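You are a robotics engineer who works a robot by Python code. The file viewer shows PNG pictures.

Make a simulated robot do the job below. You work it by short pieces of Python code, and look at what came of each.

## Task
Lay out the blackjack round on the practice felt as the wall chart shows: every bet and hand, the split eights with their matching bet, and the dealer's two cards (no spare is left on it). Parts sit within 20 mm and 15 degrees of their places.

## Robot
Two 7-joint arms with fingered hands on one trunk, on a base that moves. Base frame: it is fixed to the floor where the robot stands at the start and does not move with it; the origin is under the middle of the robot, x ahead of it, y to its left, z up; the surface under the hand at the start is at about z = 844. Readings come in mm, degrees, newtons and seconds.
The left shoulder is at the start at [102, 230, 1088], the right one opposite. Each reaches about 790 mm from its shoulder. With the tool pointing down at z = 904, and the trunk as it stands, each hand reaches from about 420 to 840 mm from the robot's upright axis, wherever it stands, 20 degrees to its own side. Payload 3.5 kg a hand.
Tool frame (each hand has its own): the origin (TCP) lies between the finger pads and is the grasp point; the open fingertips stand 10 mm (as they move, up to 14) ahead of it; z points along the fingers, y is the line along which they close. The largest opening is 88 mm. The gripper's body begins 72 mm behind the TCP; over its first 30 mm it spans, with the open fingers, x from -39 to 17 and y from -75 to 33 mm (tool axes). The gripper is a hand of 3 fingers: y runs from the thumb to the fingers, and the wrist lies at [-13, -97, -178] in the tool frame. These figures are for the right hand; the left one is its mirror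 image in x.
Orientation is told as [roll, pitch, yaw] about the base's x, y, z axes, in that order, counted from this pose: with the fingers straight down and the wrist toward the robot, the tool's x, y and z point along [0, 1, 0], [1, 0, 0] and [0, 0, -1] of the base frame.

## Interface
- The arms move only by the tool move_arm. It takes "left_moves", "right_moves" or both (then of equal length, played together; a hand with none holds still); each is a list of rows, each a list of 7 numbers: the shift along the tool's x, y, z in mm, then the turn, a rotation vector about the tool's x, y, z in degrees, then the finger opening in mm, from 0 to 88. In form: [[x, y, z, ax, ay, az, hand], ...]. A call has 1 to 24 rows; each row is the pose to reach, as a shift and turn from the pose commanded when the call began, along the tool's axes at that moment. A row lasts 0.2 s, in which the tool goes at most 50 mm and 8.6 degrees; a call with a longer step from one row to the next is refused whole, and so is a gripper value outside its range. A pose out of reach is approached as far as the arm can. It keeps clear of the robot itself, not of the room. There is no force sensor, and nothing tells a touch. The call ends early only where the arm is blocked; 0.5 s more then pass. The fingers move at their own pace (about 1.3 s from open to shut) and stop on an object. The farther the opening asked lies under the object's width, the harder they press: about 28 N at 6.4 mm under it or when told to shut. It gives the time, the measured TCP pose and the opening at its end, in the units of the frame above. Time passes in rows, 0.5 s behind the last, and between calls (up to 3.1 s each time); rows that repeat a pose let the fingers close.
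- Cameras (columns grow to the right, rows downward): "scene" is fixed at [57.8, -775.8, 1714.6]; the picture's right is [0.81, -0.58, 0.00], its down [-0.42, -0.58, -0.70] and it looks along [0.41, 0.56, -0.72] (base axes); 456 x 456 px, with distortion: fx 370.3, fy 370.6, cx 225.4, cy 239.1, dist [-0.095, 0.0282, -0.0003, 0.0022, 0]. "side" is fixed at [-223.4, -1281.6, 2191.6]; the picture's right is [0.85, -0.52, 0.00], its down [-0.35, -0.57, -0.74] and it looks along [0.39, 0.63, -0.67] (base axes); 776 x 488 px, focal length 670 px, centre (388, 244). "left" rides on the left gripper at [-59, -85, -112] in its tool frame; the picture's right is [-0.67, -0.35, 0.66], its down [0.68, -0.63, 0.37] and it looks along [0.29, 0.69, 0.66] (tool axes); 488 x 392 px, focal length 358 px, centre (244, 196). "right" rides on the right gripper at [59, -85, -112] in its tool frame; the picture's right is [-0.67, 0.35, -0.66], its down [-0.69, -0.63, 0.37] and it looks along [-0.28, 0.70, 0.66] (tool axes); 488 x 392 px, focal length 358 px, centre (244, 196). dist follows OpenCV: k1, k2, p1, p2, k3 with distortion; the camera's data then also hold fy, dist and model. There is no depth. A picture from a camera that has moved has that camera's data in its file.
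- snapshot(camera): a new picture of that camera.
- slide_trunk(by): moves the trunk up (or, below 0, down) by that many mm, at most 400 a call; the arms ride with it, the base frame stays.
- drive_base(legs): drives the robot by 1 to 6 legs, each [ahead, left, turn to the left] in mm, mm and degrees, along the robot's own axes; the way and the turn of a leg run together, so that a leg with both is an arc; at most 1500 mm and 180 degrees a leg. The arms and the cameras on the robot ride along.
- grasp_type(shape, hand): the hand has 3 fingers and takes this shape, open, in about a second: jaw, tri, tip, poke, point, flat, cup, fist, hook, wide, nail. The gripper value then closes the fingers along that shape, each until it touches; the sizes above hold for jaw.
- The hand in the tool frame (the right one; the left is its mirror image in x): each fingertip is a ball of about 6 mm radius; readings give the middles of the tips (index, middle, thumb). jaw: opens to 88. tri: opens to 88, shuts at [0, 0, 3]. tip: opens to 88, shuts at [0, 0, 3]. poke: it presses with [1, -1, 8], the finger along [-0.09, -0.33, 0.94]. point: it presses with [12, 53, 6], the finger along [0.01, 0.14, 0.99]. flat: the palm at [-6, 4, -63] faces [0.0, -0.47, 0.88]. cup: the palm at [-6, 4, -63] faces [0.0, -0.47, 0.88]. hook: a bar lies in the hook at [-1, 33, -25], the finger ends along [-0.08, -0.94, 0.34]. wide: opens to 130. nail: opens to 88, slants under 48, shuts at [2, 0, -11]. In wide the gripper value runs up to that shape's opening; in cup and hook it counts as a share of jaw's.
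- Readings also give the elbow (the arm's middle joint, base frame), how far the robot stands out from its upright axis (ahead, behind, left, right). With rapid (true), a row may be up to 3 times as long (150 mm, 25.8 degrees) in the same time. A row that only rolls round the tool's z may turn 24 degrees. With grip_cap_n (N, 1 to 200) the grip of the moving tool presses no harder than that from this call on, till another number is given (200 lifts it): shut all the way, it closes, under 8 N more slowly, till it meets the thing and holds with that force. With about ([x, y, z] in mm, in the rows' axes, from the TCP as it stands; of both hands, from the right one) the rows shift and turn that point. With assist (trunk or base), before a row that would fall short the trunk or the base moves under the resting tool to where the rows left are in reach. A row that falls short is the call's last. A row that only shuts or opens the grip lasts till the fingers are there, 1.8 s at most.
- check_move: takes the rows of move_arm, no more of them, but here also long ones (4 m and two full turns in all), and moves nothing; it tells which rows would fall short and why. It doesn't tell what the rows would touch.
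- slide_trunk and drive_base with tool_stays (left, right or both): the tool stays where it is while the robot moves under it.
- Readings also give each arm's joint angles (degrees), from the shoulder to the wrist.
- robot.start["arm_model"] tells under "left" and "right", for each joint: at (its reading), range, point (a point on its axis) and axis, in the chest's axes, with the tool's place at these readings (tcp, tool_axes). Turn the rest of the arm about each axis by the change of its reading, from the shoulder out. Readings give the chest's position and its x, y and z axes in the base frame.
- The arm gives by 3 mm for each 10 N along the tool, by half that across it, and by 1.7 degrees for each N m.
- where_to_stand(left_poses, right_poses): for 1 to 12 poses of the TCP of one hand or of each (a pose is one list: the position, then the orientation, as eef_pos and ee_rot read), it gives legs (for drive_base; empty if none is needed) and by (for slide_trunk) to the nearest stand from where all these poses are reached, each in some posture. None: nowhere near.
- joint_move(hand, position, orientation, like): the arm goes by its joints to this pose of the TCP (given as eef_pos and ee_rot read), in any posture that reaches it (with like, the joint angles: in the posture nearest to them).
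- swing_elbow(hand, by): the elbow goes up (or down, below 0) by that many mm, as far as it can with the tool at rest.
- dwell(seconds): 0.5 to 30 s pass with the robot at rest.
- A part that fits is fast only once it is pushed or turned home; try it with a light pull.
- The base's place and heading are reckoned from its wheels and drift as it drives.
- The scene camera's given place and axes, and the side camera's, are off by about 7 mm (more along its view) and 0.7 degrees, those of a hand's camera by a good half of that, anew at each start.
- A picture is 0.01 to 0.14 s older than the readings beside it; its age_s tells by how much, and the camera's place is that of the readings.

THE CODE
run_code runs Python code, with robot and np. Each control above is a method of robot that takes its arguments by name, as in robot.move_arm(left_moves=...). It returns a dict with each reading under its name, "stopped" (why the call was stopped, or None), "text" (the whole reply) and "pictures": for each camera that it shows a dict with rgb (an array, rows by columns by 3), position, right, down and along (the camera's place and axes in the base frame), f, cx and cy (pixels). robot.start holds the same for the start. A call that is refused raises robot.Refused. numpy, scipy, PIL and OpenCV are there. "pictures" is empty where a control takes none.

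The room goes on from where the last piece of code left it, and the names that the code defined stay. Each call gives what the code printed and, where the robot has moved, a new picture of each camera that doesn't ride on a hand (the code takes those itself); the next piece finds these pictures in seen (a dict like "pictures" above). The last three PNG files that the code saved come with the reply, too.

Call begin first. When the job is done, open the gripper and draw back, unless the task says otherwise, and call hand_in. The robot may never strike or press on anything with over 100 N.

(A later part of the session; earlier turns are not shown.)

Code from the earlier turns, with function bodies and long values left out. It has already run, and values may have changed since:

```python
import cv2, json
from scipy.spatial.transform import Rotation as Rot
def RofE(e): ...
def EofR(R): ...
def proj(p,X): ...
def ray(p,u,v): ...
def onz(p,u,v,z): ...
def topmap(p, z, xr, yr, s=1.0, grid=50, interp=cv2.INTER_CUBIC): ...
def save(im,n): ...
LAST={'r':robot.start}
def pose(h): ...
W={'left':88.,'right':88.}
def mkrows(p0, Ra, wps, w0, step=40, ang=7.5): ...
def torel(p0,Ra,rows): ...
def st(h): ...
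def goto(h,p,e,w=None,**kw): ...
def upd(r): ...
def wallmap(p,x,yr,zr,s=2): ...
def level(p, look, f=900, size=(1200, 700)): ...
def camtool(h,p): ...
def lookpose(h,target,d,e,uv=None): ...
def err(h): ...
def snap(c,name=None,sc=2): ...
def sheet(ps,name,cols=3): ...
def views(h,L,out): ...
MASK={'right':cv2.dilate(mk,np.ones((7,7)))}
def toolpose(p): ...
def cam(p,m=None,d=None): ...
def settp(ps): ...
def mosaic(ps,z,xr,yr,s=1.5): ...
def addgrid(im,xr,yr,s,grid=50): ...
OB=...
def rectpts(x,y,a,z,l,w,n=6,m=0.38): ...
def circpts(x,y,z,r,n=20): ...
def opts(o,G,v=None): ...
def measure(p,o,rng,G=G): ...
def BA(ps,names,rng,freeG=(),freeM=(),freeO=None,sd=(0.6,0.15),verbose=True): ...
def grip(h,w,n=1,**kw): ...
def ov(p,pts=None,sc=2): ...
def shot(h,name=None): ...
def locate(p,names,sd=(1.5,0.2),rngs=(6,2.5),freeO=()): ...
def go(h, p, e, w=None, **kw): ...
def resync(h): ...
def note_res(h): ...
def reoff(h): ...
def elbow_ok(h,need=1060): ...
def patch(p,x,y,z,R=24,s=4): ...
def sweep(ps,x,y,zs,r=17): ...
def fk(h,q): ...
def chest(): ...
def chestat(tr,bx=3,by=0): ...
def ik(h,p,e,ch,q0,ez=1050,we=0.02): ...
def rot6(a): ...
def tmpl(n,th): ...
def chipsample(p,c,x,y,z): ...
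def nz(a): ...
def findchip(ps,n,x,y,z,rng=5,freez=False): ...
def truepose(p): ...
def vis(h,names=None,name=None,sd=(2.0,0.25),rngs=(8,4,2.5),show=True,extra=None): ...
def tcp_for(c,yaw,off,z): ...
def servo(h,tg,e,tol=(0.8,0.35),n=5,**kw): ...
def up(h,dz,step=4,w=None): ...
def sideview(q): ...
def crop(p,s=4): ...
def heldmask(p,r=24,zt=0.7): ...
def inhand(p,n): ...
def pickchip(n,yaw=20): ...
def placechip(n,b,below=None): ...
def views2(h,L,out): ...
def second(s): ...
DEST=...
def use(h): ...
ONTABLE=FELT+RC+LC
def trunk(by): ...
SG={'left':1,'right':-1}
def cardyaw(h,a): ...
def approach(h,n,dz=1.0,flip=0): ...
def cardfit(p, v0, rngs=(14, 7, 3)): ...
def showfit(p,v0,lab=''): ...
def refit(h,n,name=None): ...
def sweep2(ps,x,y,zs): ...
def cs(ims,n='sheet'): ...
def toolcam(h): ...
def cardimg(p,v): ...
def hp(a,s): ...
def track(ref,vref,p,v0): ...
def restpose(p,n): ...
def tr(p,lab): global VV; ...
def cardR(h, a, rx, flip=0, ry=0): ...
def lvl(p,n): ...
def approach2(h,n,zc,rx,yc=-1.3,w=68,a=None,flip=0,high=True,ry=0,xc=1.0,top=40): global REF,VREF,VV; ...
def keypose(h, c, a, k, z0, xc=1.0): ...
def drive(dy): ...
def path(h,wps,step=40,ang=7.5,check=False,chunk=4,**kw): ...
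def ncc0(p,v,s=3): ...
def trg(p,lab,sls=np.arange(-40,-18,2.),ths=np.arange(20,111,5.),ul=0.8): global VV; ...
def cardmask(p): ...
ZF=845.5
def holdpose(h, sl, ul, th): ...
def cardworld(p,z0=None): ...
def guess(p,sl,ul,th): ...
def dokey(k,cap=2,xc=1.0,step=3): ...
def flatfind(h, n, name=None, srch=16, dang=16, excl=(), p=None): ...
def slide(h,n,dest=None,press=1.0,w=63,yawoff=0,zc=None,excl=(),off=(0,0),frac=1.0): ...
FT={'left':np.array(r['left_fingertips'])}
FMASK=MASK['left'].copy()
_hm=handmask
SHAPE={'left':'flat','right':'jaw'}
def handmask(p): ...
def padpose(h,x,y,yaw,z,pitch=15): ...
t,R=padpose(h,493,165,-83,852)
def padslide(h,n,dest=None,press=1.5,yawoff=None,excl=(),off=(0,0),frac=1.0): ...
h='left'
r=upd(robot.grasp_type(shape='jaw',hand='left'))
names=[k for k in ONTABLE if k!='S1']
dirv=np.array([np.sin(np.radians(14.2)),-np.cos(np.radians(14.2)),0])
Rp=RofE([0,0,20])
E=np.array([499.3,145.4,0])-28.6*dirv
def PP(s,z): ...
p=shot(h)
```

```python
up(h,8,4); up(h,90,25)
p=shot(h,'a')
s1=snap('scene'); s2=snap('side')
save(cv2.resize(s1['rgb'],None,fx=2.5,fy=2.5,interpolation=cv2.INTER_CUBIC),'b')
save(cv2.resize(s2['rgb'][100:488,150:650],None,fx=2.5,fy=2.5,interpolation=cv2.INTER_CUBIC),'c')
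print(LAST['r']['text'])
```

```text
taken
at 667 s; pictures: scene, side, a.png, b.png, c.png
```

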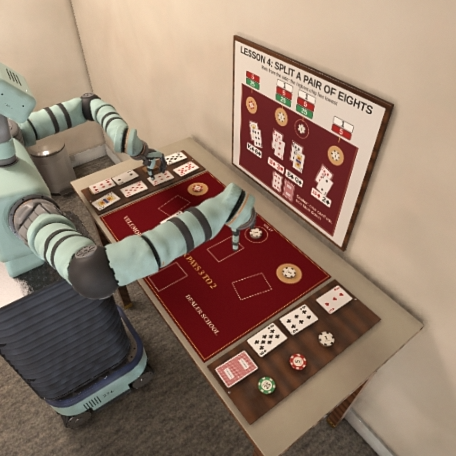

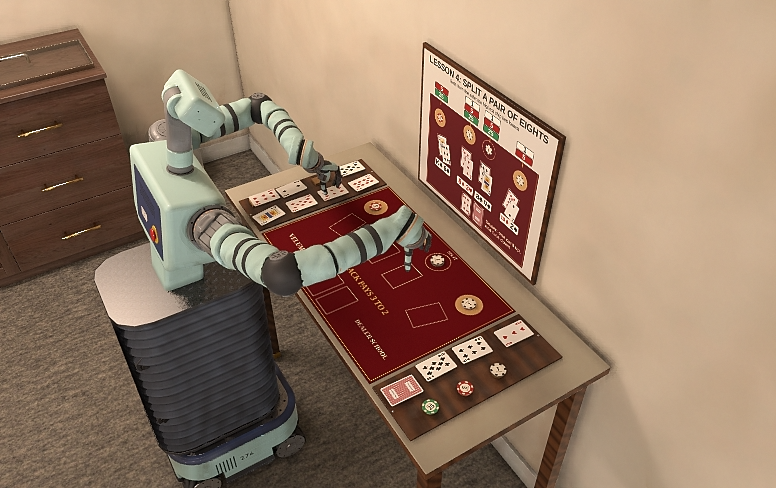

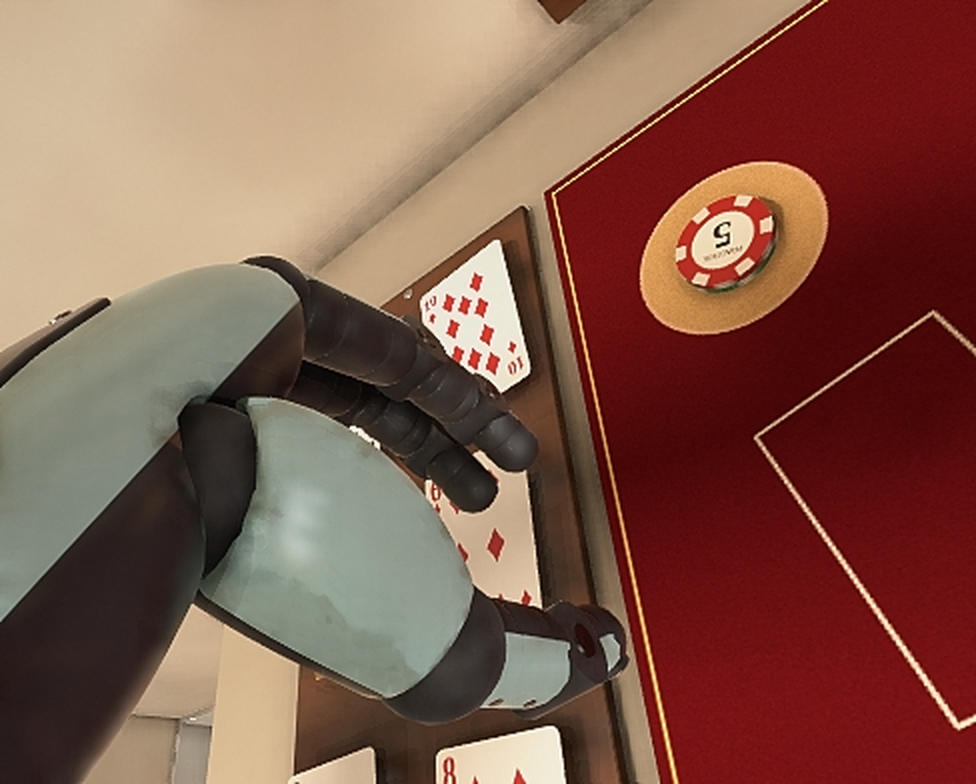

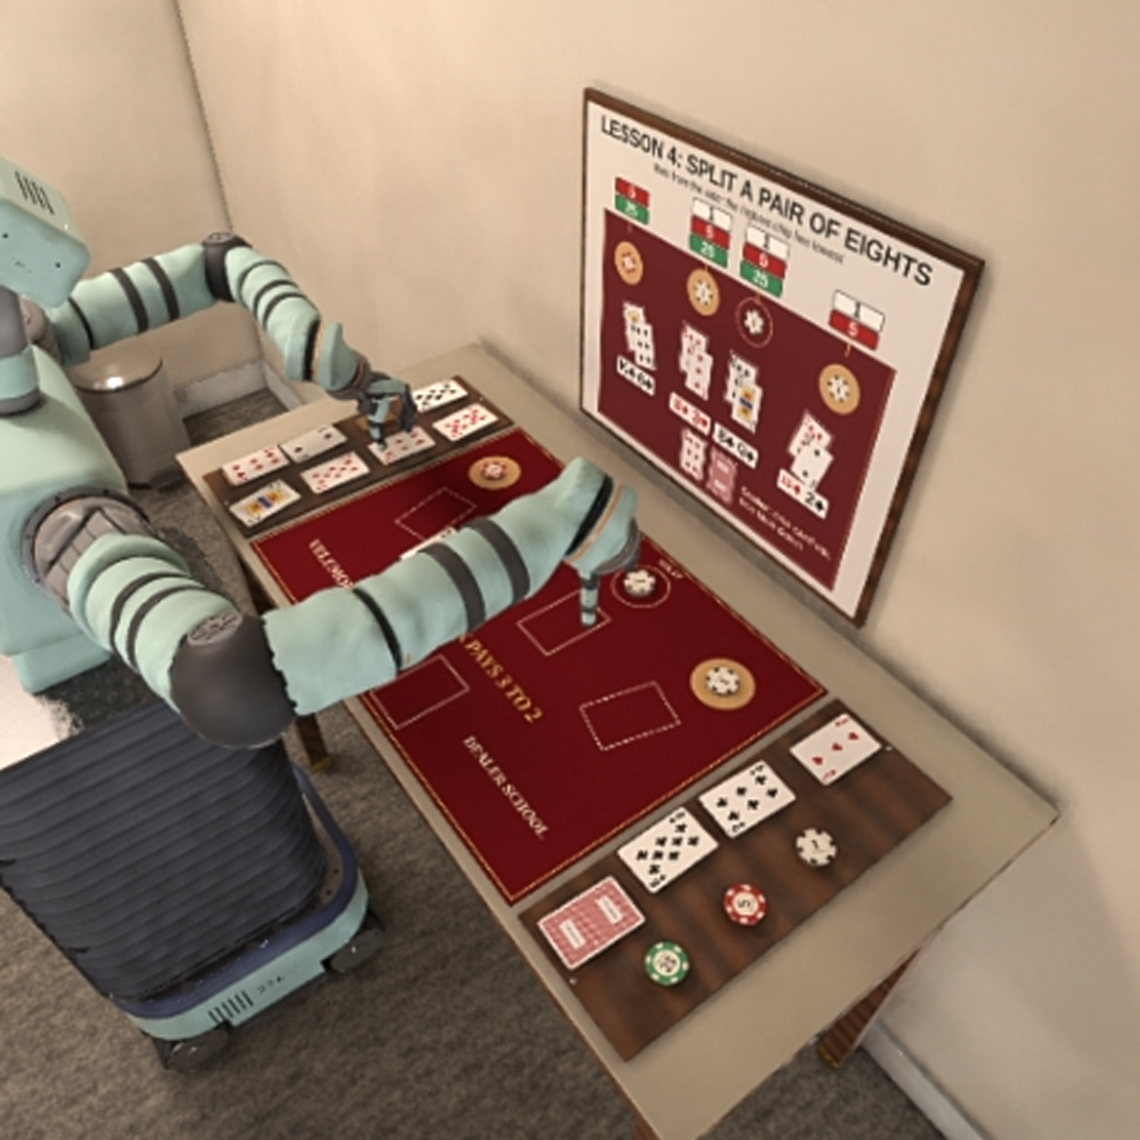

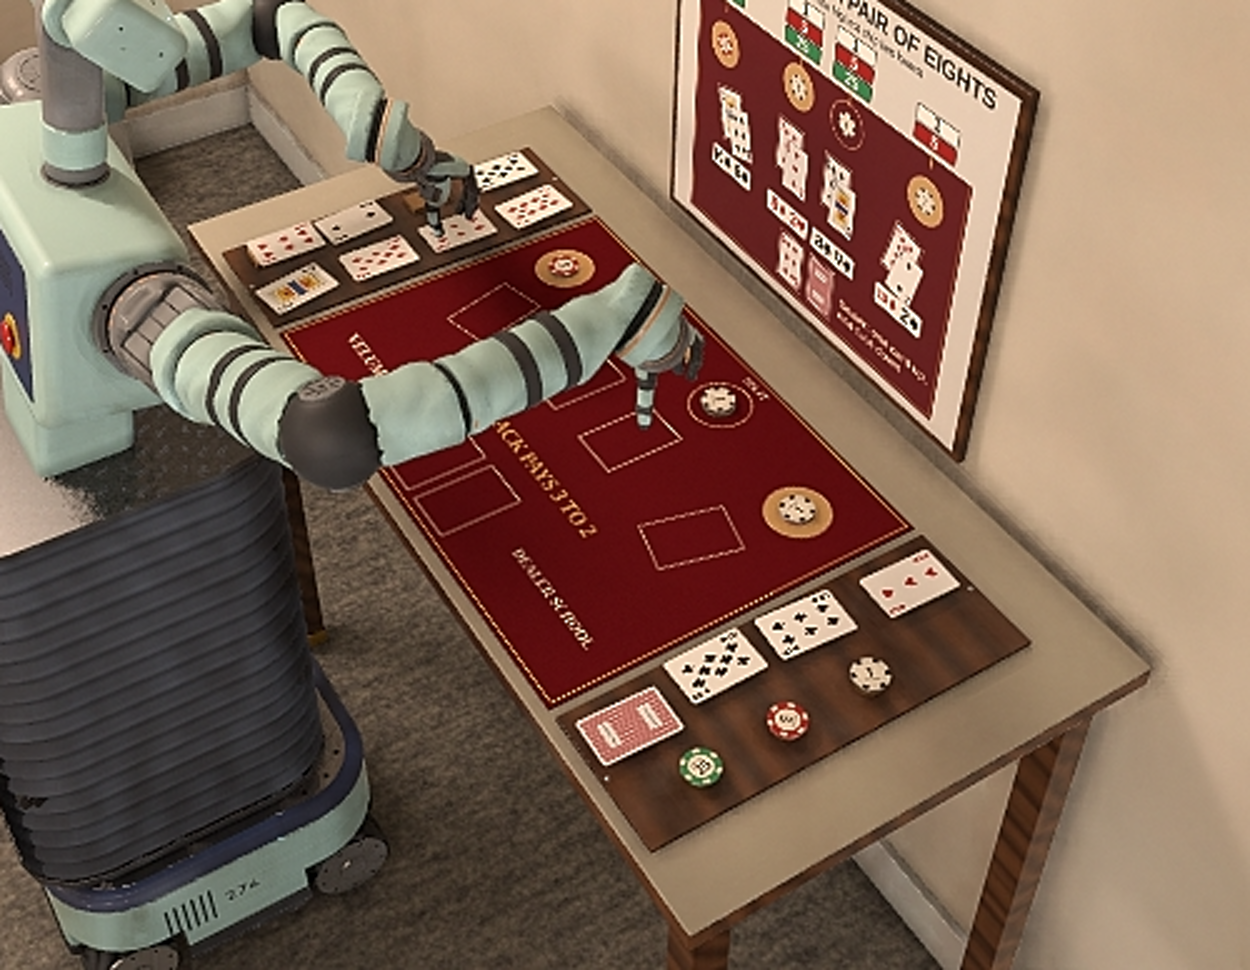

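```python
go(h,[470,140,970],[0,0,10],step=30); elbow_ok(h,1075)
p=vis(h,name='a',rngs=(12,6,3))
save(topmap(cam(p)|{'rgb':p['rgb']},845.5,(330,700),(-100,260),s=2.5),'b')
```

```text
vis [468.58 138.56 970.96] [ 0.34 -0.17 10.38] read [469.2 137.9 972. ] n 45 med 0.12 sd [0.26 0.39 0.5 ] w 34.8
at 668 s; pictures: scene, side, a.png, b.png
```

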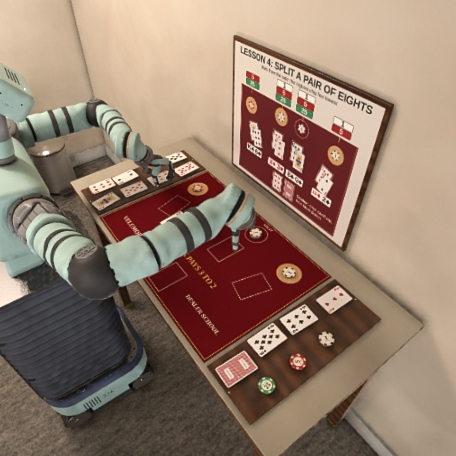

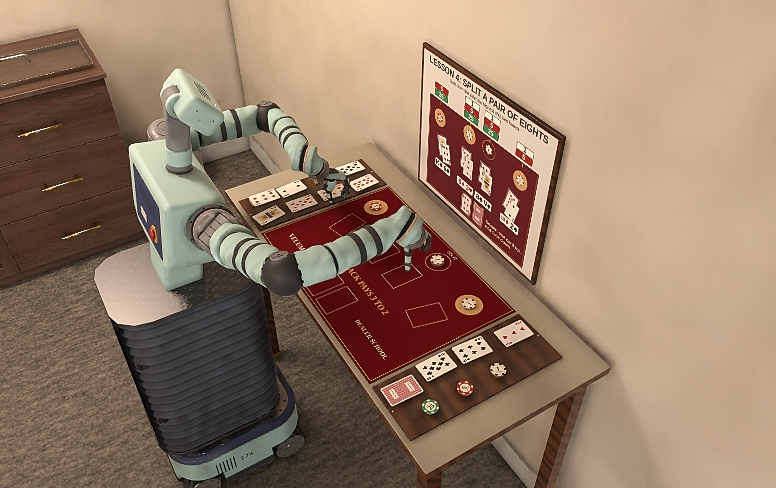

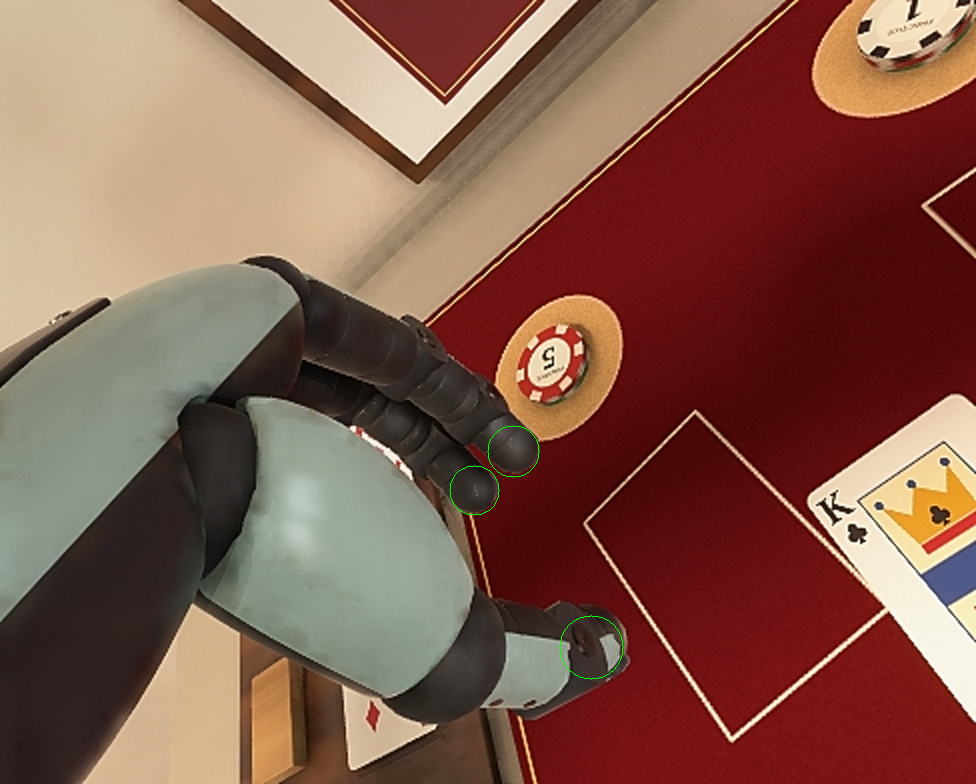

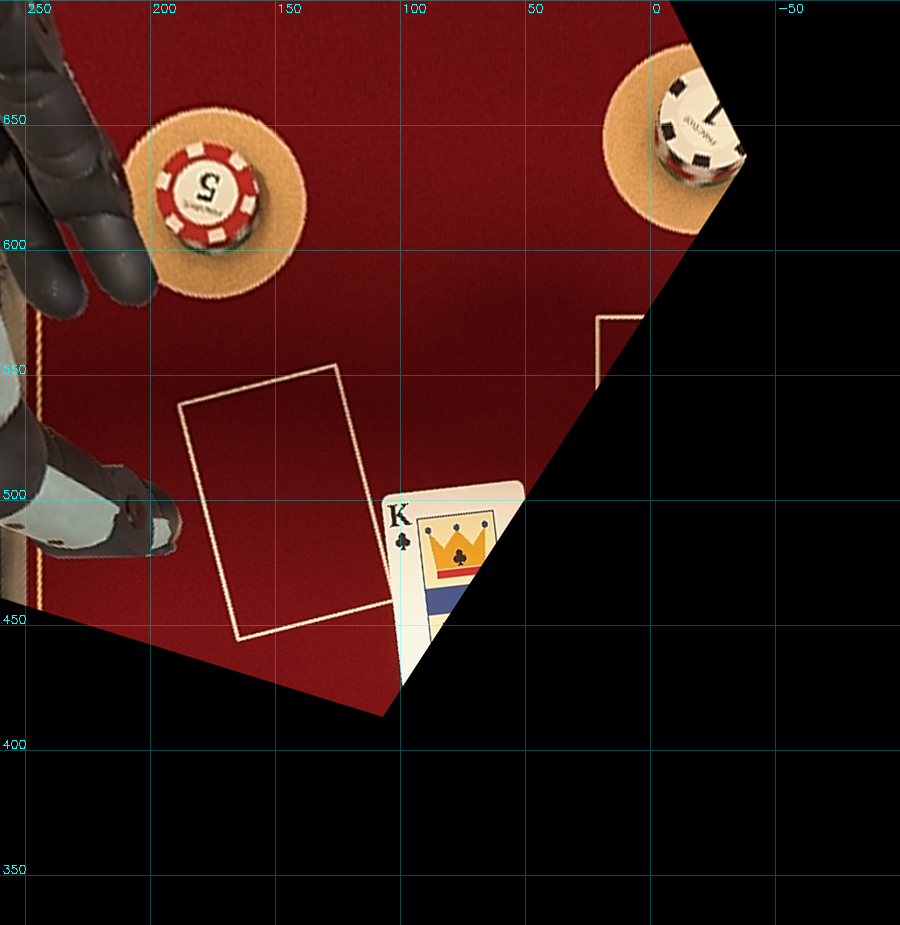

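```python
OB['Kc']['v']=np.array([461,74,6.5,845.9])
go(h,[455,70,940],[0,0,0],step=30); elbow_ok(h,1075)
vis(h,rngs=(12,6,3))
flatfind(h,'Kc','a',srch=8,dang=6); print(LAST['r']['left_elbow'],LAST['r']['left_joint angles'])
```

```text
vis [456.25  71.05 939.25] [-0.04  0.17  0.09] read [457.3  71.7 938.3] n 42 med 0.05 sd [0.25 0.38 0.67] w 34.8
Kc at [461.1  74.4   6.6 845.9] error [-38.2 -71.1  -7.7] pts 18 med 0.05
[374.4, 372.2, 1090.2] [91.8, 10.9, -66.9, 93.8, 88.1, -126.4, 137.8]
at 669 s; pictures: scene, side, a.png
```

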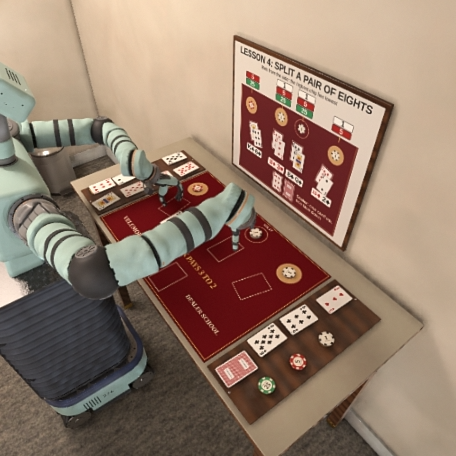

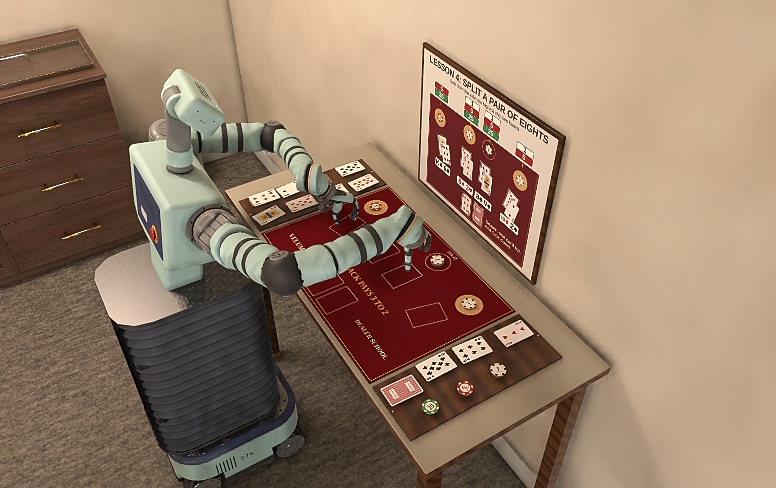

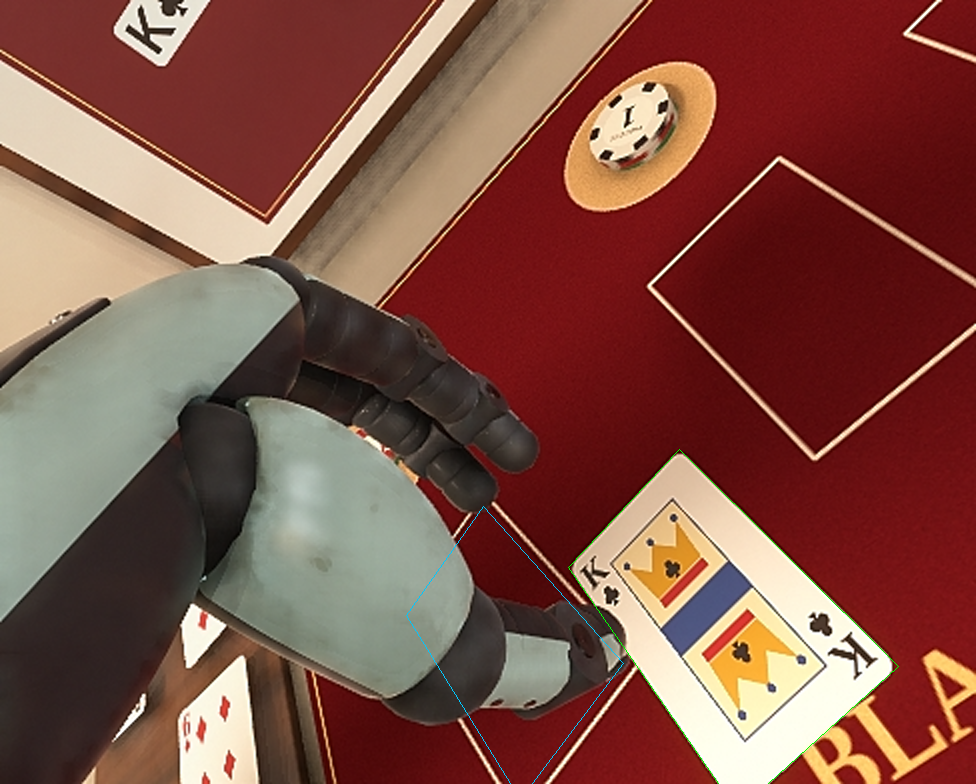

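```python
drive(-130); vis(h,rngs=(20,12,6,3),sd=(4,.5))
def pushpose(h,card,edge,gap,z,yawoff,tips,lead=4.0,off=0):
    # card=(x,y,yaw); edge=outward normal in the card's frame; tips stand 'gap' outside the edge
    x,y,a=card; Rz=Rot.from_euler('z',a,degrees=True).as_matrix(); no=Rz@np.array([edge[0],edge[1],0.]); half=44.5 if edge[0] else 28.6
    R=RofE([0,0,a+yawoff]); F=max(tips[:2],key=lambda q:-(R@q)@no); T=tips[2]; d=R@(F-T); d[2]=0
    tang=np.cross([0,0,1.],no); tang*=np.sign(tang@d); da=np.arctan2(np.cross(d,tang)[2],d@tang)
    R=Rot.from_euler('z',da).as_matrix()@R; M=R@((F+T)/2); M[2]=0
    return np.array([x,y,z])+no*(half+lead+gap)+tang*off-M,R
T35=p['tips'].copy(); c0=OB['Kc']['v'][:3].copy(); PS=[]
t,R=pushpose(h,c0,(0,-1),10,900,0,T35); go(h,t,R,step=25); elbow_ok(h,1075); PS.append(vis(h))
t,R=pushpose(h,c0,(0,-1),10,ZF+16,0,T35); go(h,t,R,step=12); PS.append(vis(h))
t,R=pushpose(h,c0,(0,-1),10,ZF+11,0,T35); go(h,t,R,step=3); PS.append(vis(h))
t,R=pushpose(h,c0,(0,-1),10,ZF+8.3,0,T35); go(h,t,R,step=1); p=shot(h); locate(p,ONTABLE); print(truepose(p)[0][2]-ZF); PS.append(p)
t,R=pushpose(h,c0,(0,-1),-8,ZF+8.3,0,T35); go(h,t,R,step=2.5); p=shot(h); locate(p,ONTABLE); print(truepose(p)[0]-t); PS.append(p)
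t,R=pushpose(h,c0,(0,-1),-22,ZF+8.3,0,T35); go(h,t,R,step=2.5); p=shot(h); locate(p,ONTABLE); print(truepose(p)[0]-t); PS.append(p)
sheet(PS,'sheet',3); save(ov(p),'a'); print(LAST['r']['left_elbow'],LAST['r']['left_joint angles'])
```

```text
[3.1, 70.3, 0.2] [536.0, 230.0, 303.0, 601.0] chest axes: [[0.9854, 0.0006, -0.1704], [-0.0002, 1.0, 0.0024], [0.1704, -0.0023, 0.9854]]
vis [456.27 -59.35 939.24] [-0.24  0.16 -0.  ] read [457.8 -57.6 939.4] n 58 med 0.02 sd [0.21 0.34 0.43] w 34.8
elbow 1054.9 -> 1120.0 (array([ 0.2, -1.2, -0.5]), array([ 0.05, -0.04,  0.23]))
vis [465.89  27.67 900.4 ] [ 0.   -0.13 -3.12] read [468.   28.5 899.7] n 55 med 0.03 sd [0.18 0.2  0.35] w 34.8
vis [466.23  28.01 862.11] [ 0.01  0.03 -3.57] read [467.3  29.9 862.4] n 43 med 0.05 sd [0.23 0.15 0.37] w 34.8
vis [466.29  27.82 856.4 ] [ 0.04  0.01 -3.57] read [468.2  29.7 857. ] n 40 med 0.07 sd [0.29 0.17 0.47] w 34.8
9.159709376111778
[0.02527072 0.16098526 0.49436262]
[ 0.29480578 -0.36381442  0.49614058]
[376.2, 360.9, 1092.4] [87.6, 33.1, -84.3, 112.4, 72.9, -102.3, 132.2]
at 680 s; pictures: scene, side, sheet.png, a.png
```

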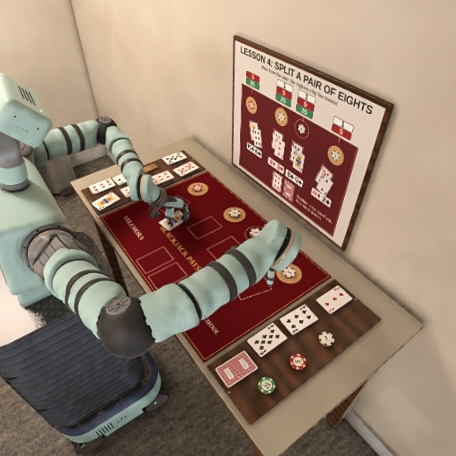

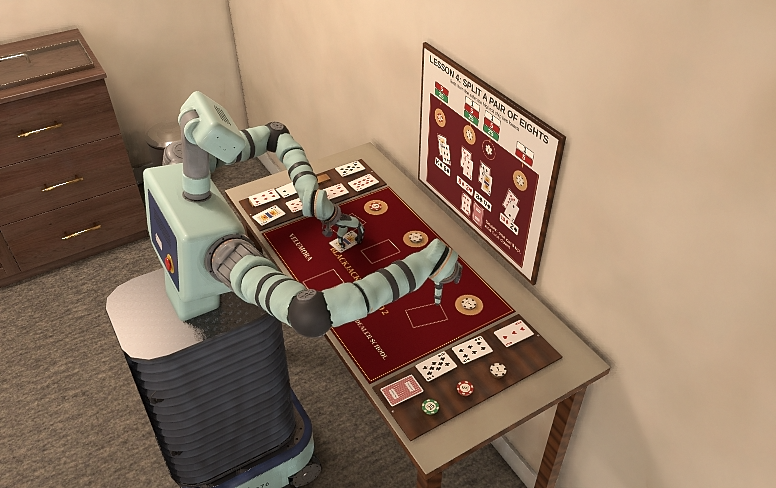

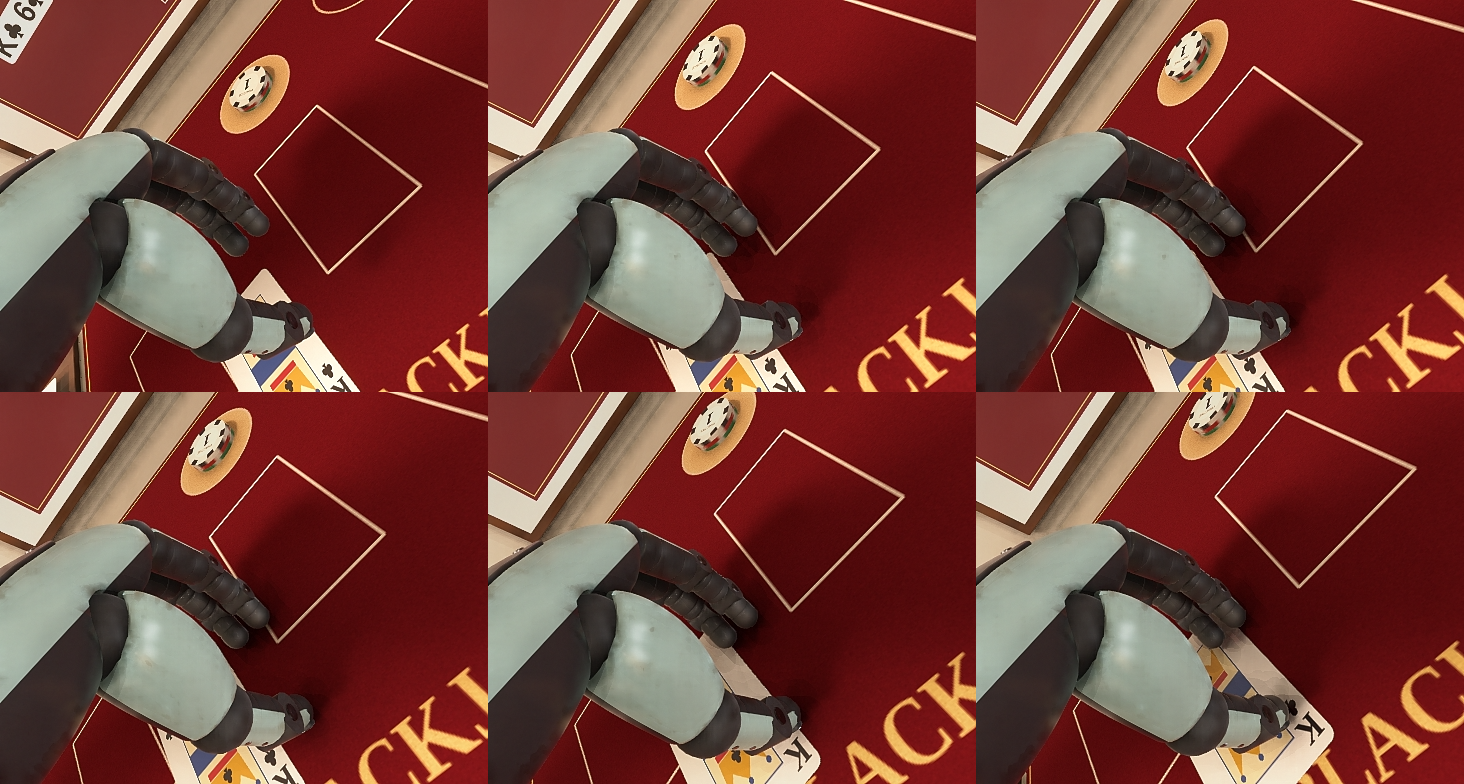

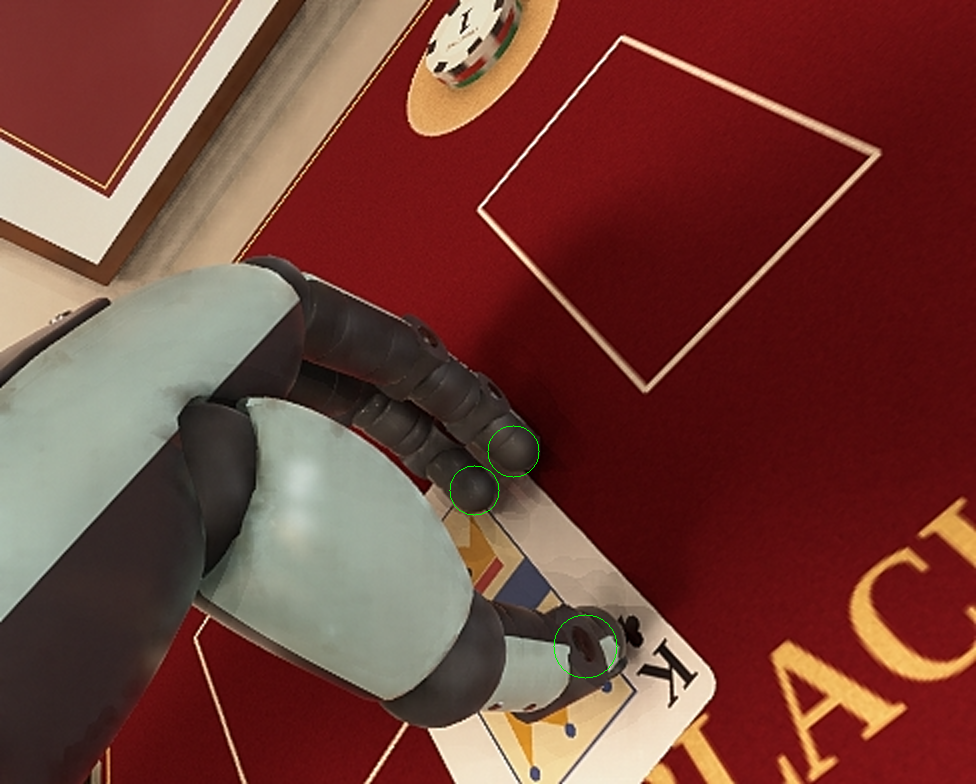

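```python
up(h,6,2); up(h,70,25)
flatfind(h,'Kc',None,srch=8,dang=6)
r=upd(robot.grasp_type(shape='nail',hand='left')); W['left']=88
PS=[]
for w in(60,44,30,15):
    grip(h,w,3); p=snap(h); PS.append(cv2.resize(p['rgb'][150:392,170:412],None,fx=3,fy=3,interpolation=cv2.INTER_CUBIC)); print(w,p['w'],p['tips'].tolist())
sheet(PS,'sheet',2)
```

```text
Kc at [459.2  80.    9.3 845.9] error [-40.1 -65.5  -4.9] pts 11 med 0.04
60 60.0 [[-0.5, 34.5, -3.0], [7.2, -3.2, -38.8], [-0.2, -37.2, -5.5]]
44 43.2 [[-1.3, 26.9, -11.0], [8.0, -3.3, -39.7], [-1.0, -28.0, -11.5]]
30 31.2 [[-0.9, 21.0, -11.0], [8.0, -3.3, -39.7], [-1.6, -22.1, -12.5]]
15 14.6 [[-2.3, 12.4, -10.2], [7.1, -3.6, -39.0], [-2.3, -13.4, -10.3]]
at 688 s; pictures: scene, side, sheet.png
```

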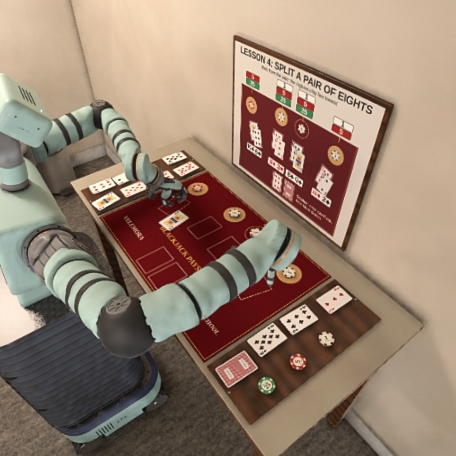

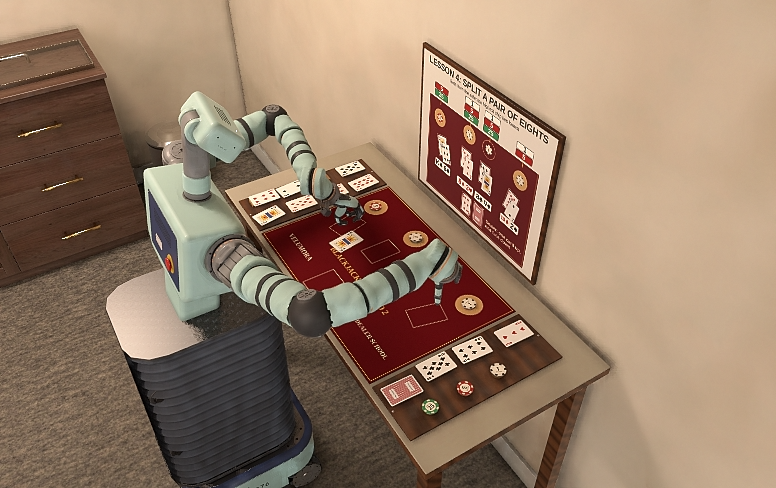

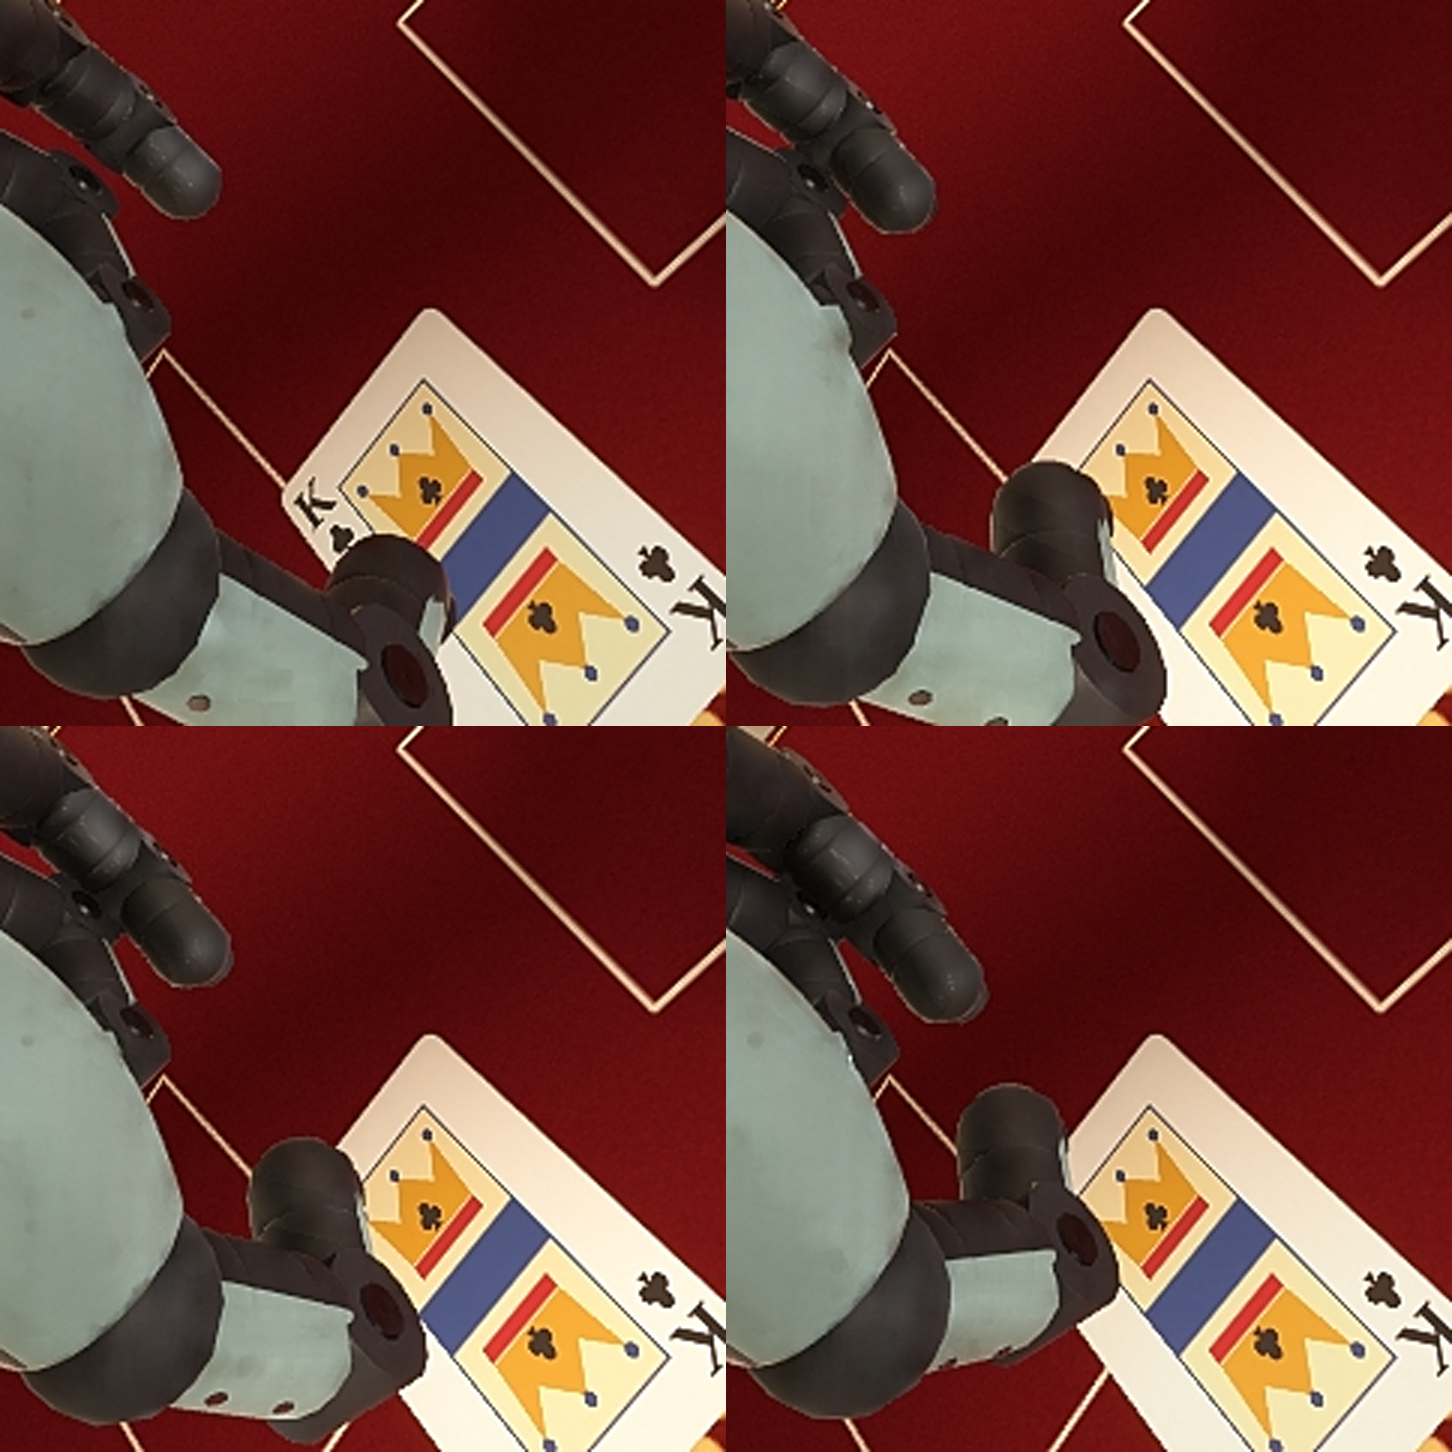

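```python
grip(h,40,3); p=vis(h); TN=p['tips'].copy(); print(TN); TN[1]=TN[0]
c0=OB['Kc']['v'][:3].copy(); PS=[]
t,R=pushpose(h,c0,(0,-1),10,885,0,TN); go(h,t,R,step=25); elbow_ok(h,1075); vis(h)
t,R=pushpose(h,c0,(0,-1),10,ZF+4,0,TN); go(h,t,R,step=12); vis(h)
t,R=pushpose(h,c0,(0,-1),10,ZF+1,0,TN); go(h,t,R,step=3); vis(h)
for dz in(-1,-2,-3,-4,-5):
    t,R=pushpose(h,c0,(0,-1),10,ZF+dz,0,TN); go(h,t,R,step=1); p=shot(h); locate(p,ONTABLE); print(dz,(truepose(p)[0][2]-ZF).round(2),EofR(truepose(p)[1]).round(2),p['tips'][[0,2]].tolist()); PS.append(p)
save(ov(p),'a'); print(LAST['r']['left_elbow'],LAST['r']['left_joint angles'])
```

```text
vis [462.78  58.53 929.08] [ 0.08  0.05 -3.09] read [464.9  60.4 929.5] n 48 med 0.03 sd [0.21 0.29 0.54] w 40.0
[[ -1.3  25.9 -11.6]
 [  7.1  -3.6 -39. ]
 [ -1.2 -26.6 -10.6]]
vis [465.9   39.91 884.78] [0.01 0.06 9.37] read [466.5  42.7 885.2] n 39 med 0.03 sd [0.19 0.2  0.4 ] w 40.0
vis [466.72  39.55 850.24] [-0.03 -0.01  9.29] read [467.8  41.3 850.7] n 34 med 0.04 sd [0.22 0.12 0.32] w 40.0
vis [466.34  39.56 846.29] [-0.02  0.02  9.73] read [468.5  42.1 846.9] n 34 med 0.04 sd [0.22 0.11 0.31] w 40.0
-1 -0.78 [0.03 0.05 9.3 ] [[-1.3, 25.9, -11.6], [-1.2, -26.6, -10.6]]
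-2 -1.8 [0.02 0.08 9.27] [[-1.3, 25.9, -11.6], [-1.2, -26.6, -10.6]]
-3 -2.76 [0.03 0.07 9.27] [[-1.3, 25.9, -11.6], [-1.2, -26.6, -10.6]]
-4 -3.69 [0.02 0.07 9.27] [[-1.3, 25.9, -11.6], [-1.2, -26.6, -10.6]]
-5 -4.6 [0.03 0.05 9.29] [[-1.3, 25.9, -11.6], [-1.2, -26.6, -10.6]]
[382.8, 317.0, 1098.7] [92.1, 25.3, -88.8, 104.6, 80.1, -108.0, 148.2]
at 695 s; pictures: scene, side, a.png
```

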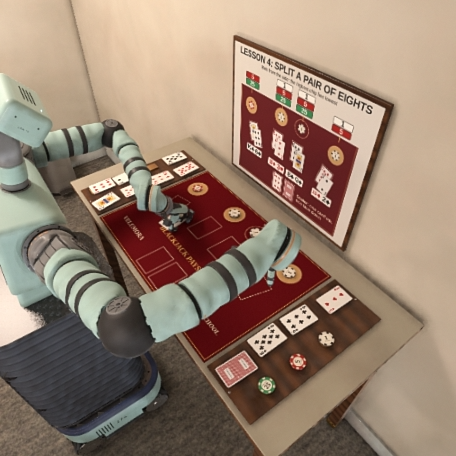

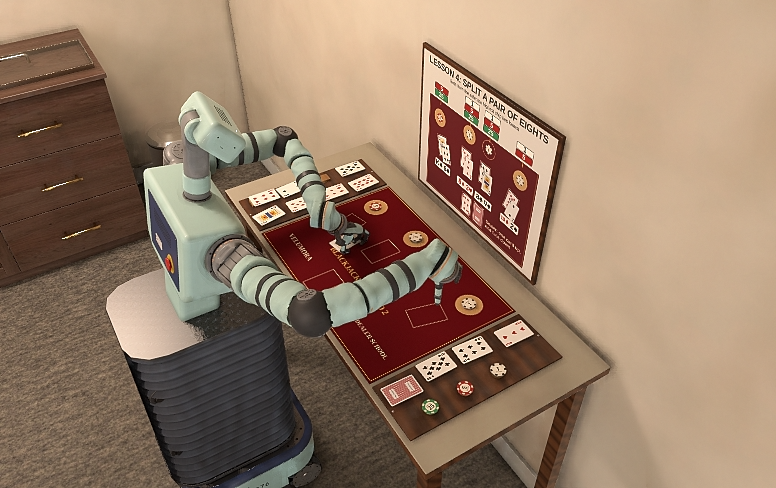

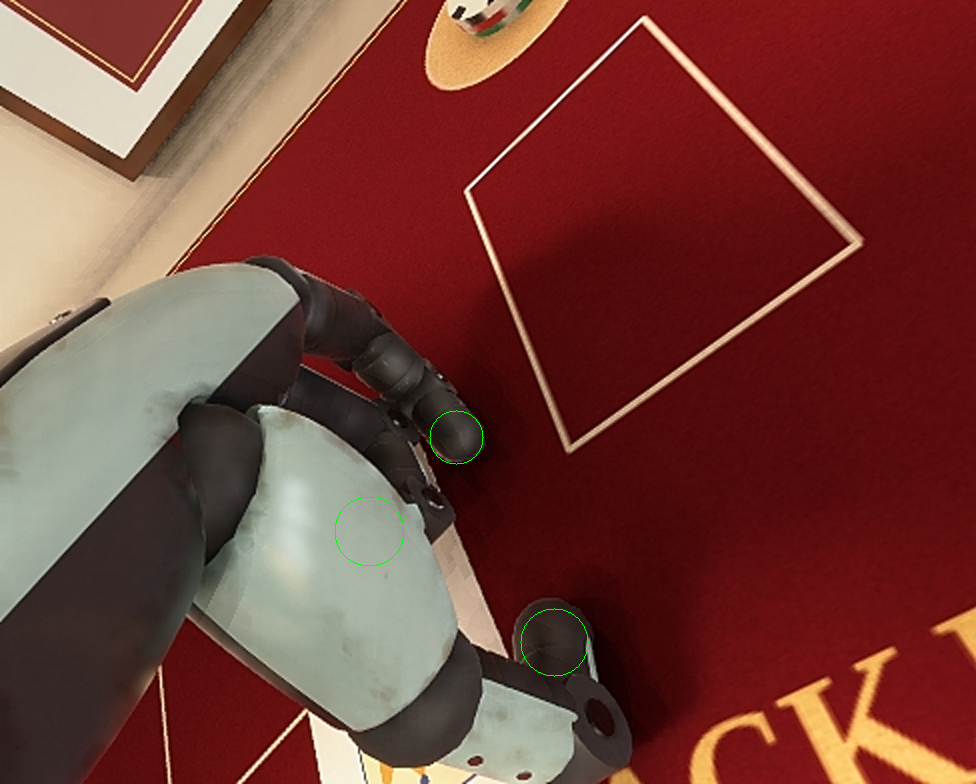

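```python
def fshift(p0,p1,box):
    x0,y0,x1,y1=box; a=p0['rgb'][y0:y1,x0:x1].astype(np.float32)[...,1]; b=p1['rgb'][y0:y1,x0:x1].astype(np.float32)[...,1]
    M=np.eye(2,3,dtype=np.float32)
    try: _,M=cv2.findTransformECC(a,b,M,cv2.MOTION_TRANSLATION,(3,50,1e-5),None,3)
    except: pass
    return M[:,2].round(2)
for dz in(-6,-7):
    t,R=pushpose(h,c0,(0,-1),10,ZF+dz,0,TN); go(h,t,R,step=1); p=shot(h); locate(p,ONTABLE); print(dz,(truepose(p)[0][2]-ZF).round(2),EofR(truepose(p)[1]).round(2),p['tips'][[0,2]].tolist()); PS.append(p)
for q in PS: print(fshift(PS[0],q,(180,165,245,238)),fshift(PS[0],q,(258,296,320,385)))
sheet([cv2.resize(np.clip(q['rgb'][150:392,150:350]*2.,0,255).astype(np.uint8),None,fx=3,fy=3,interpolation=cv2.INTER_CUBIC) for q in (PS[0],PS[-1])],'a',2)
```

```text
-6 -5.33 [0.03 0.06 9.27] [[-1.3, 25.9, -11.6], [-1.2, -26.6, -10.6]]
-7 -5.75 [0.01 0.05 9.26] [[-1.3, 25.9, -11.6], [-1.2, -26.6, -10.6]]
[-0. -0.] [ 0. -0.]
[-0.39 -0.25] [-0.04 -0.04]
[-0.58 -0.31] [-0.05  0.02]
[-0.61 -0.32] [-0.06  0.  ]
[-0.56 -0.27] [-0.04 -0.01]
[-0.62 -0.27] [-0.06  0.01]
[-0.71 -0.38] [-0.06  0.02]
at 696 s; pictures: scene, side, a.png
```

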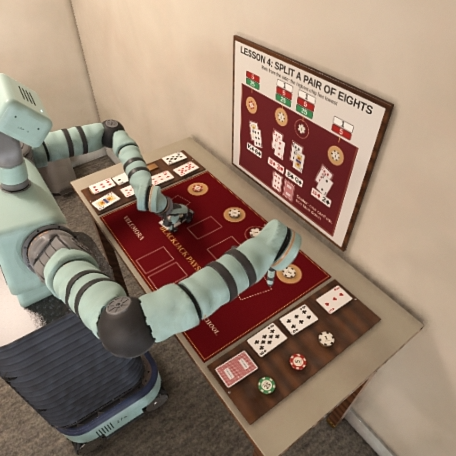

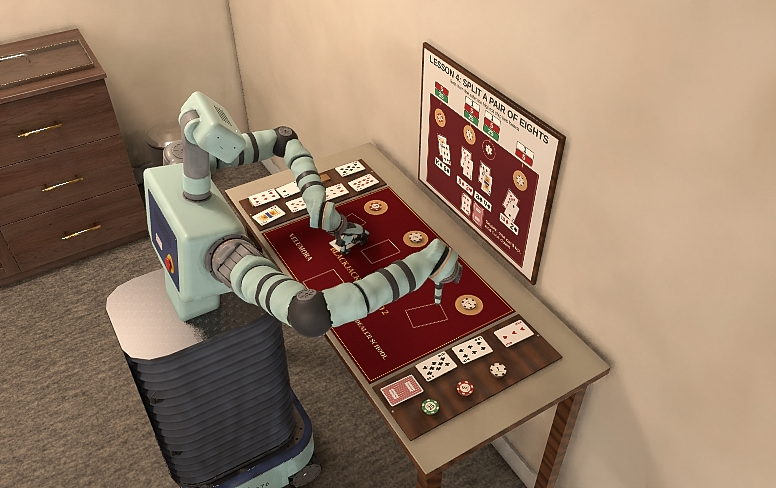

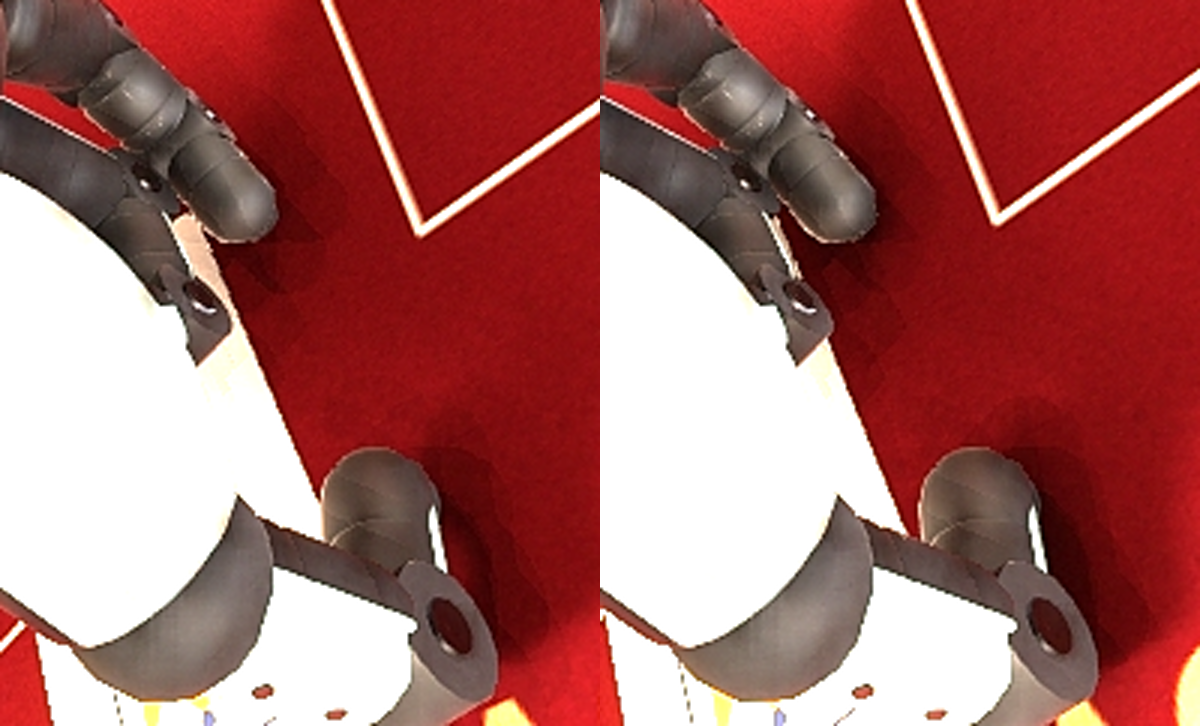

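```python
PS=[]
for g_ in(2,-4,-10,-18):
    t,R=pushpose(h,c0,(0,-1),g_,ZF-7,0,TN); go(h,t,R,step=1.5); p=shot(h); locate(p,ONTABLE); print(g_,(truepose(p)[0]-t).round(2),p['tips'][[0,2]].tolist()); PS.append(p)
sheet([cv2.resize(q['rgb'][150:392,120:370],None,fx=3,fy=3,interpolation=cv2.INTER_CUBIC) for q in PS],'a',2)
```

```text
2 [-0.82 -0.57  1.54] [[-1.3, 25.9, -11.6], [-1.2, -26.6, -10.6]]
-4 [-0.94 -0.95  1.62] [[0.1, 26.6, -9.7], [-1.2, -26.6, -10.6]]
-10 [-0.37 -0.53  1.27] [[-0.6, 25.4, -11.0], [0.4, -27.2, -10.4]]
-18 [-0.36 -0.91  1.58] [[1.0, 25.9, -10.8], [0.4, -27.2, -10.4]]
at 702 s; pictures: scene, side, a.png
```

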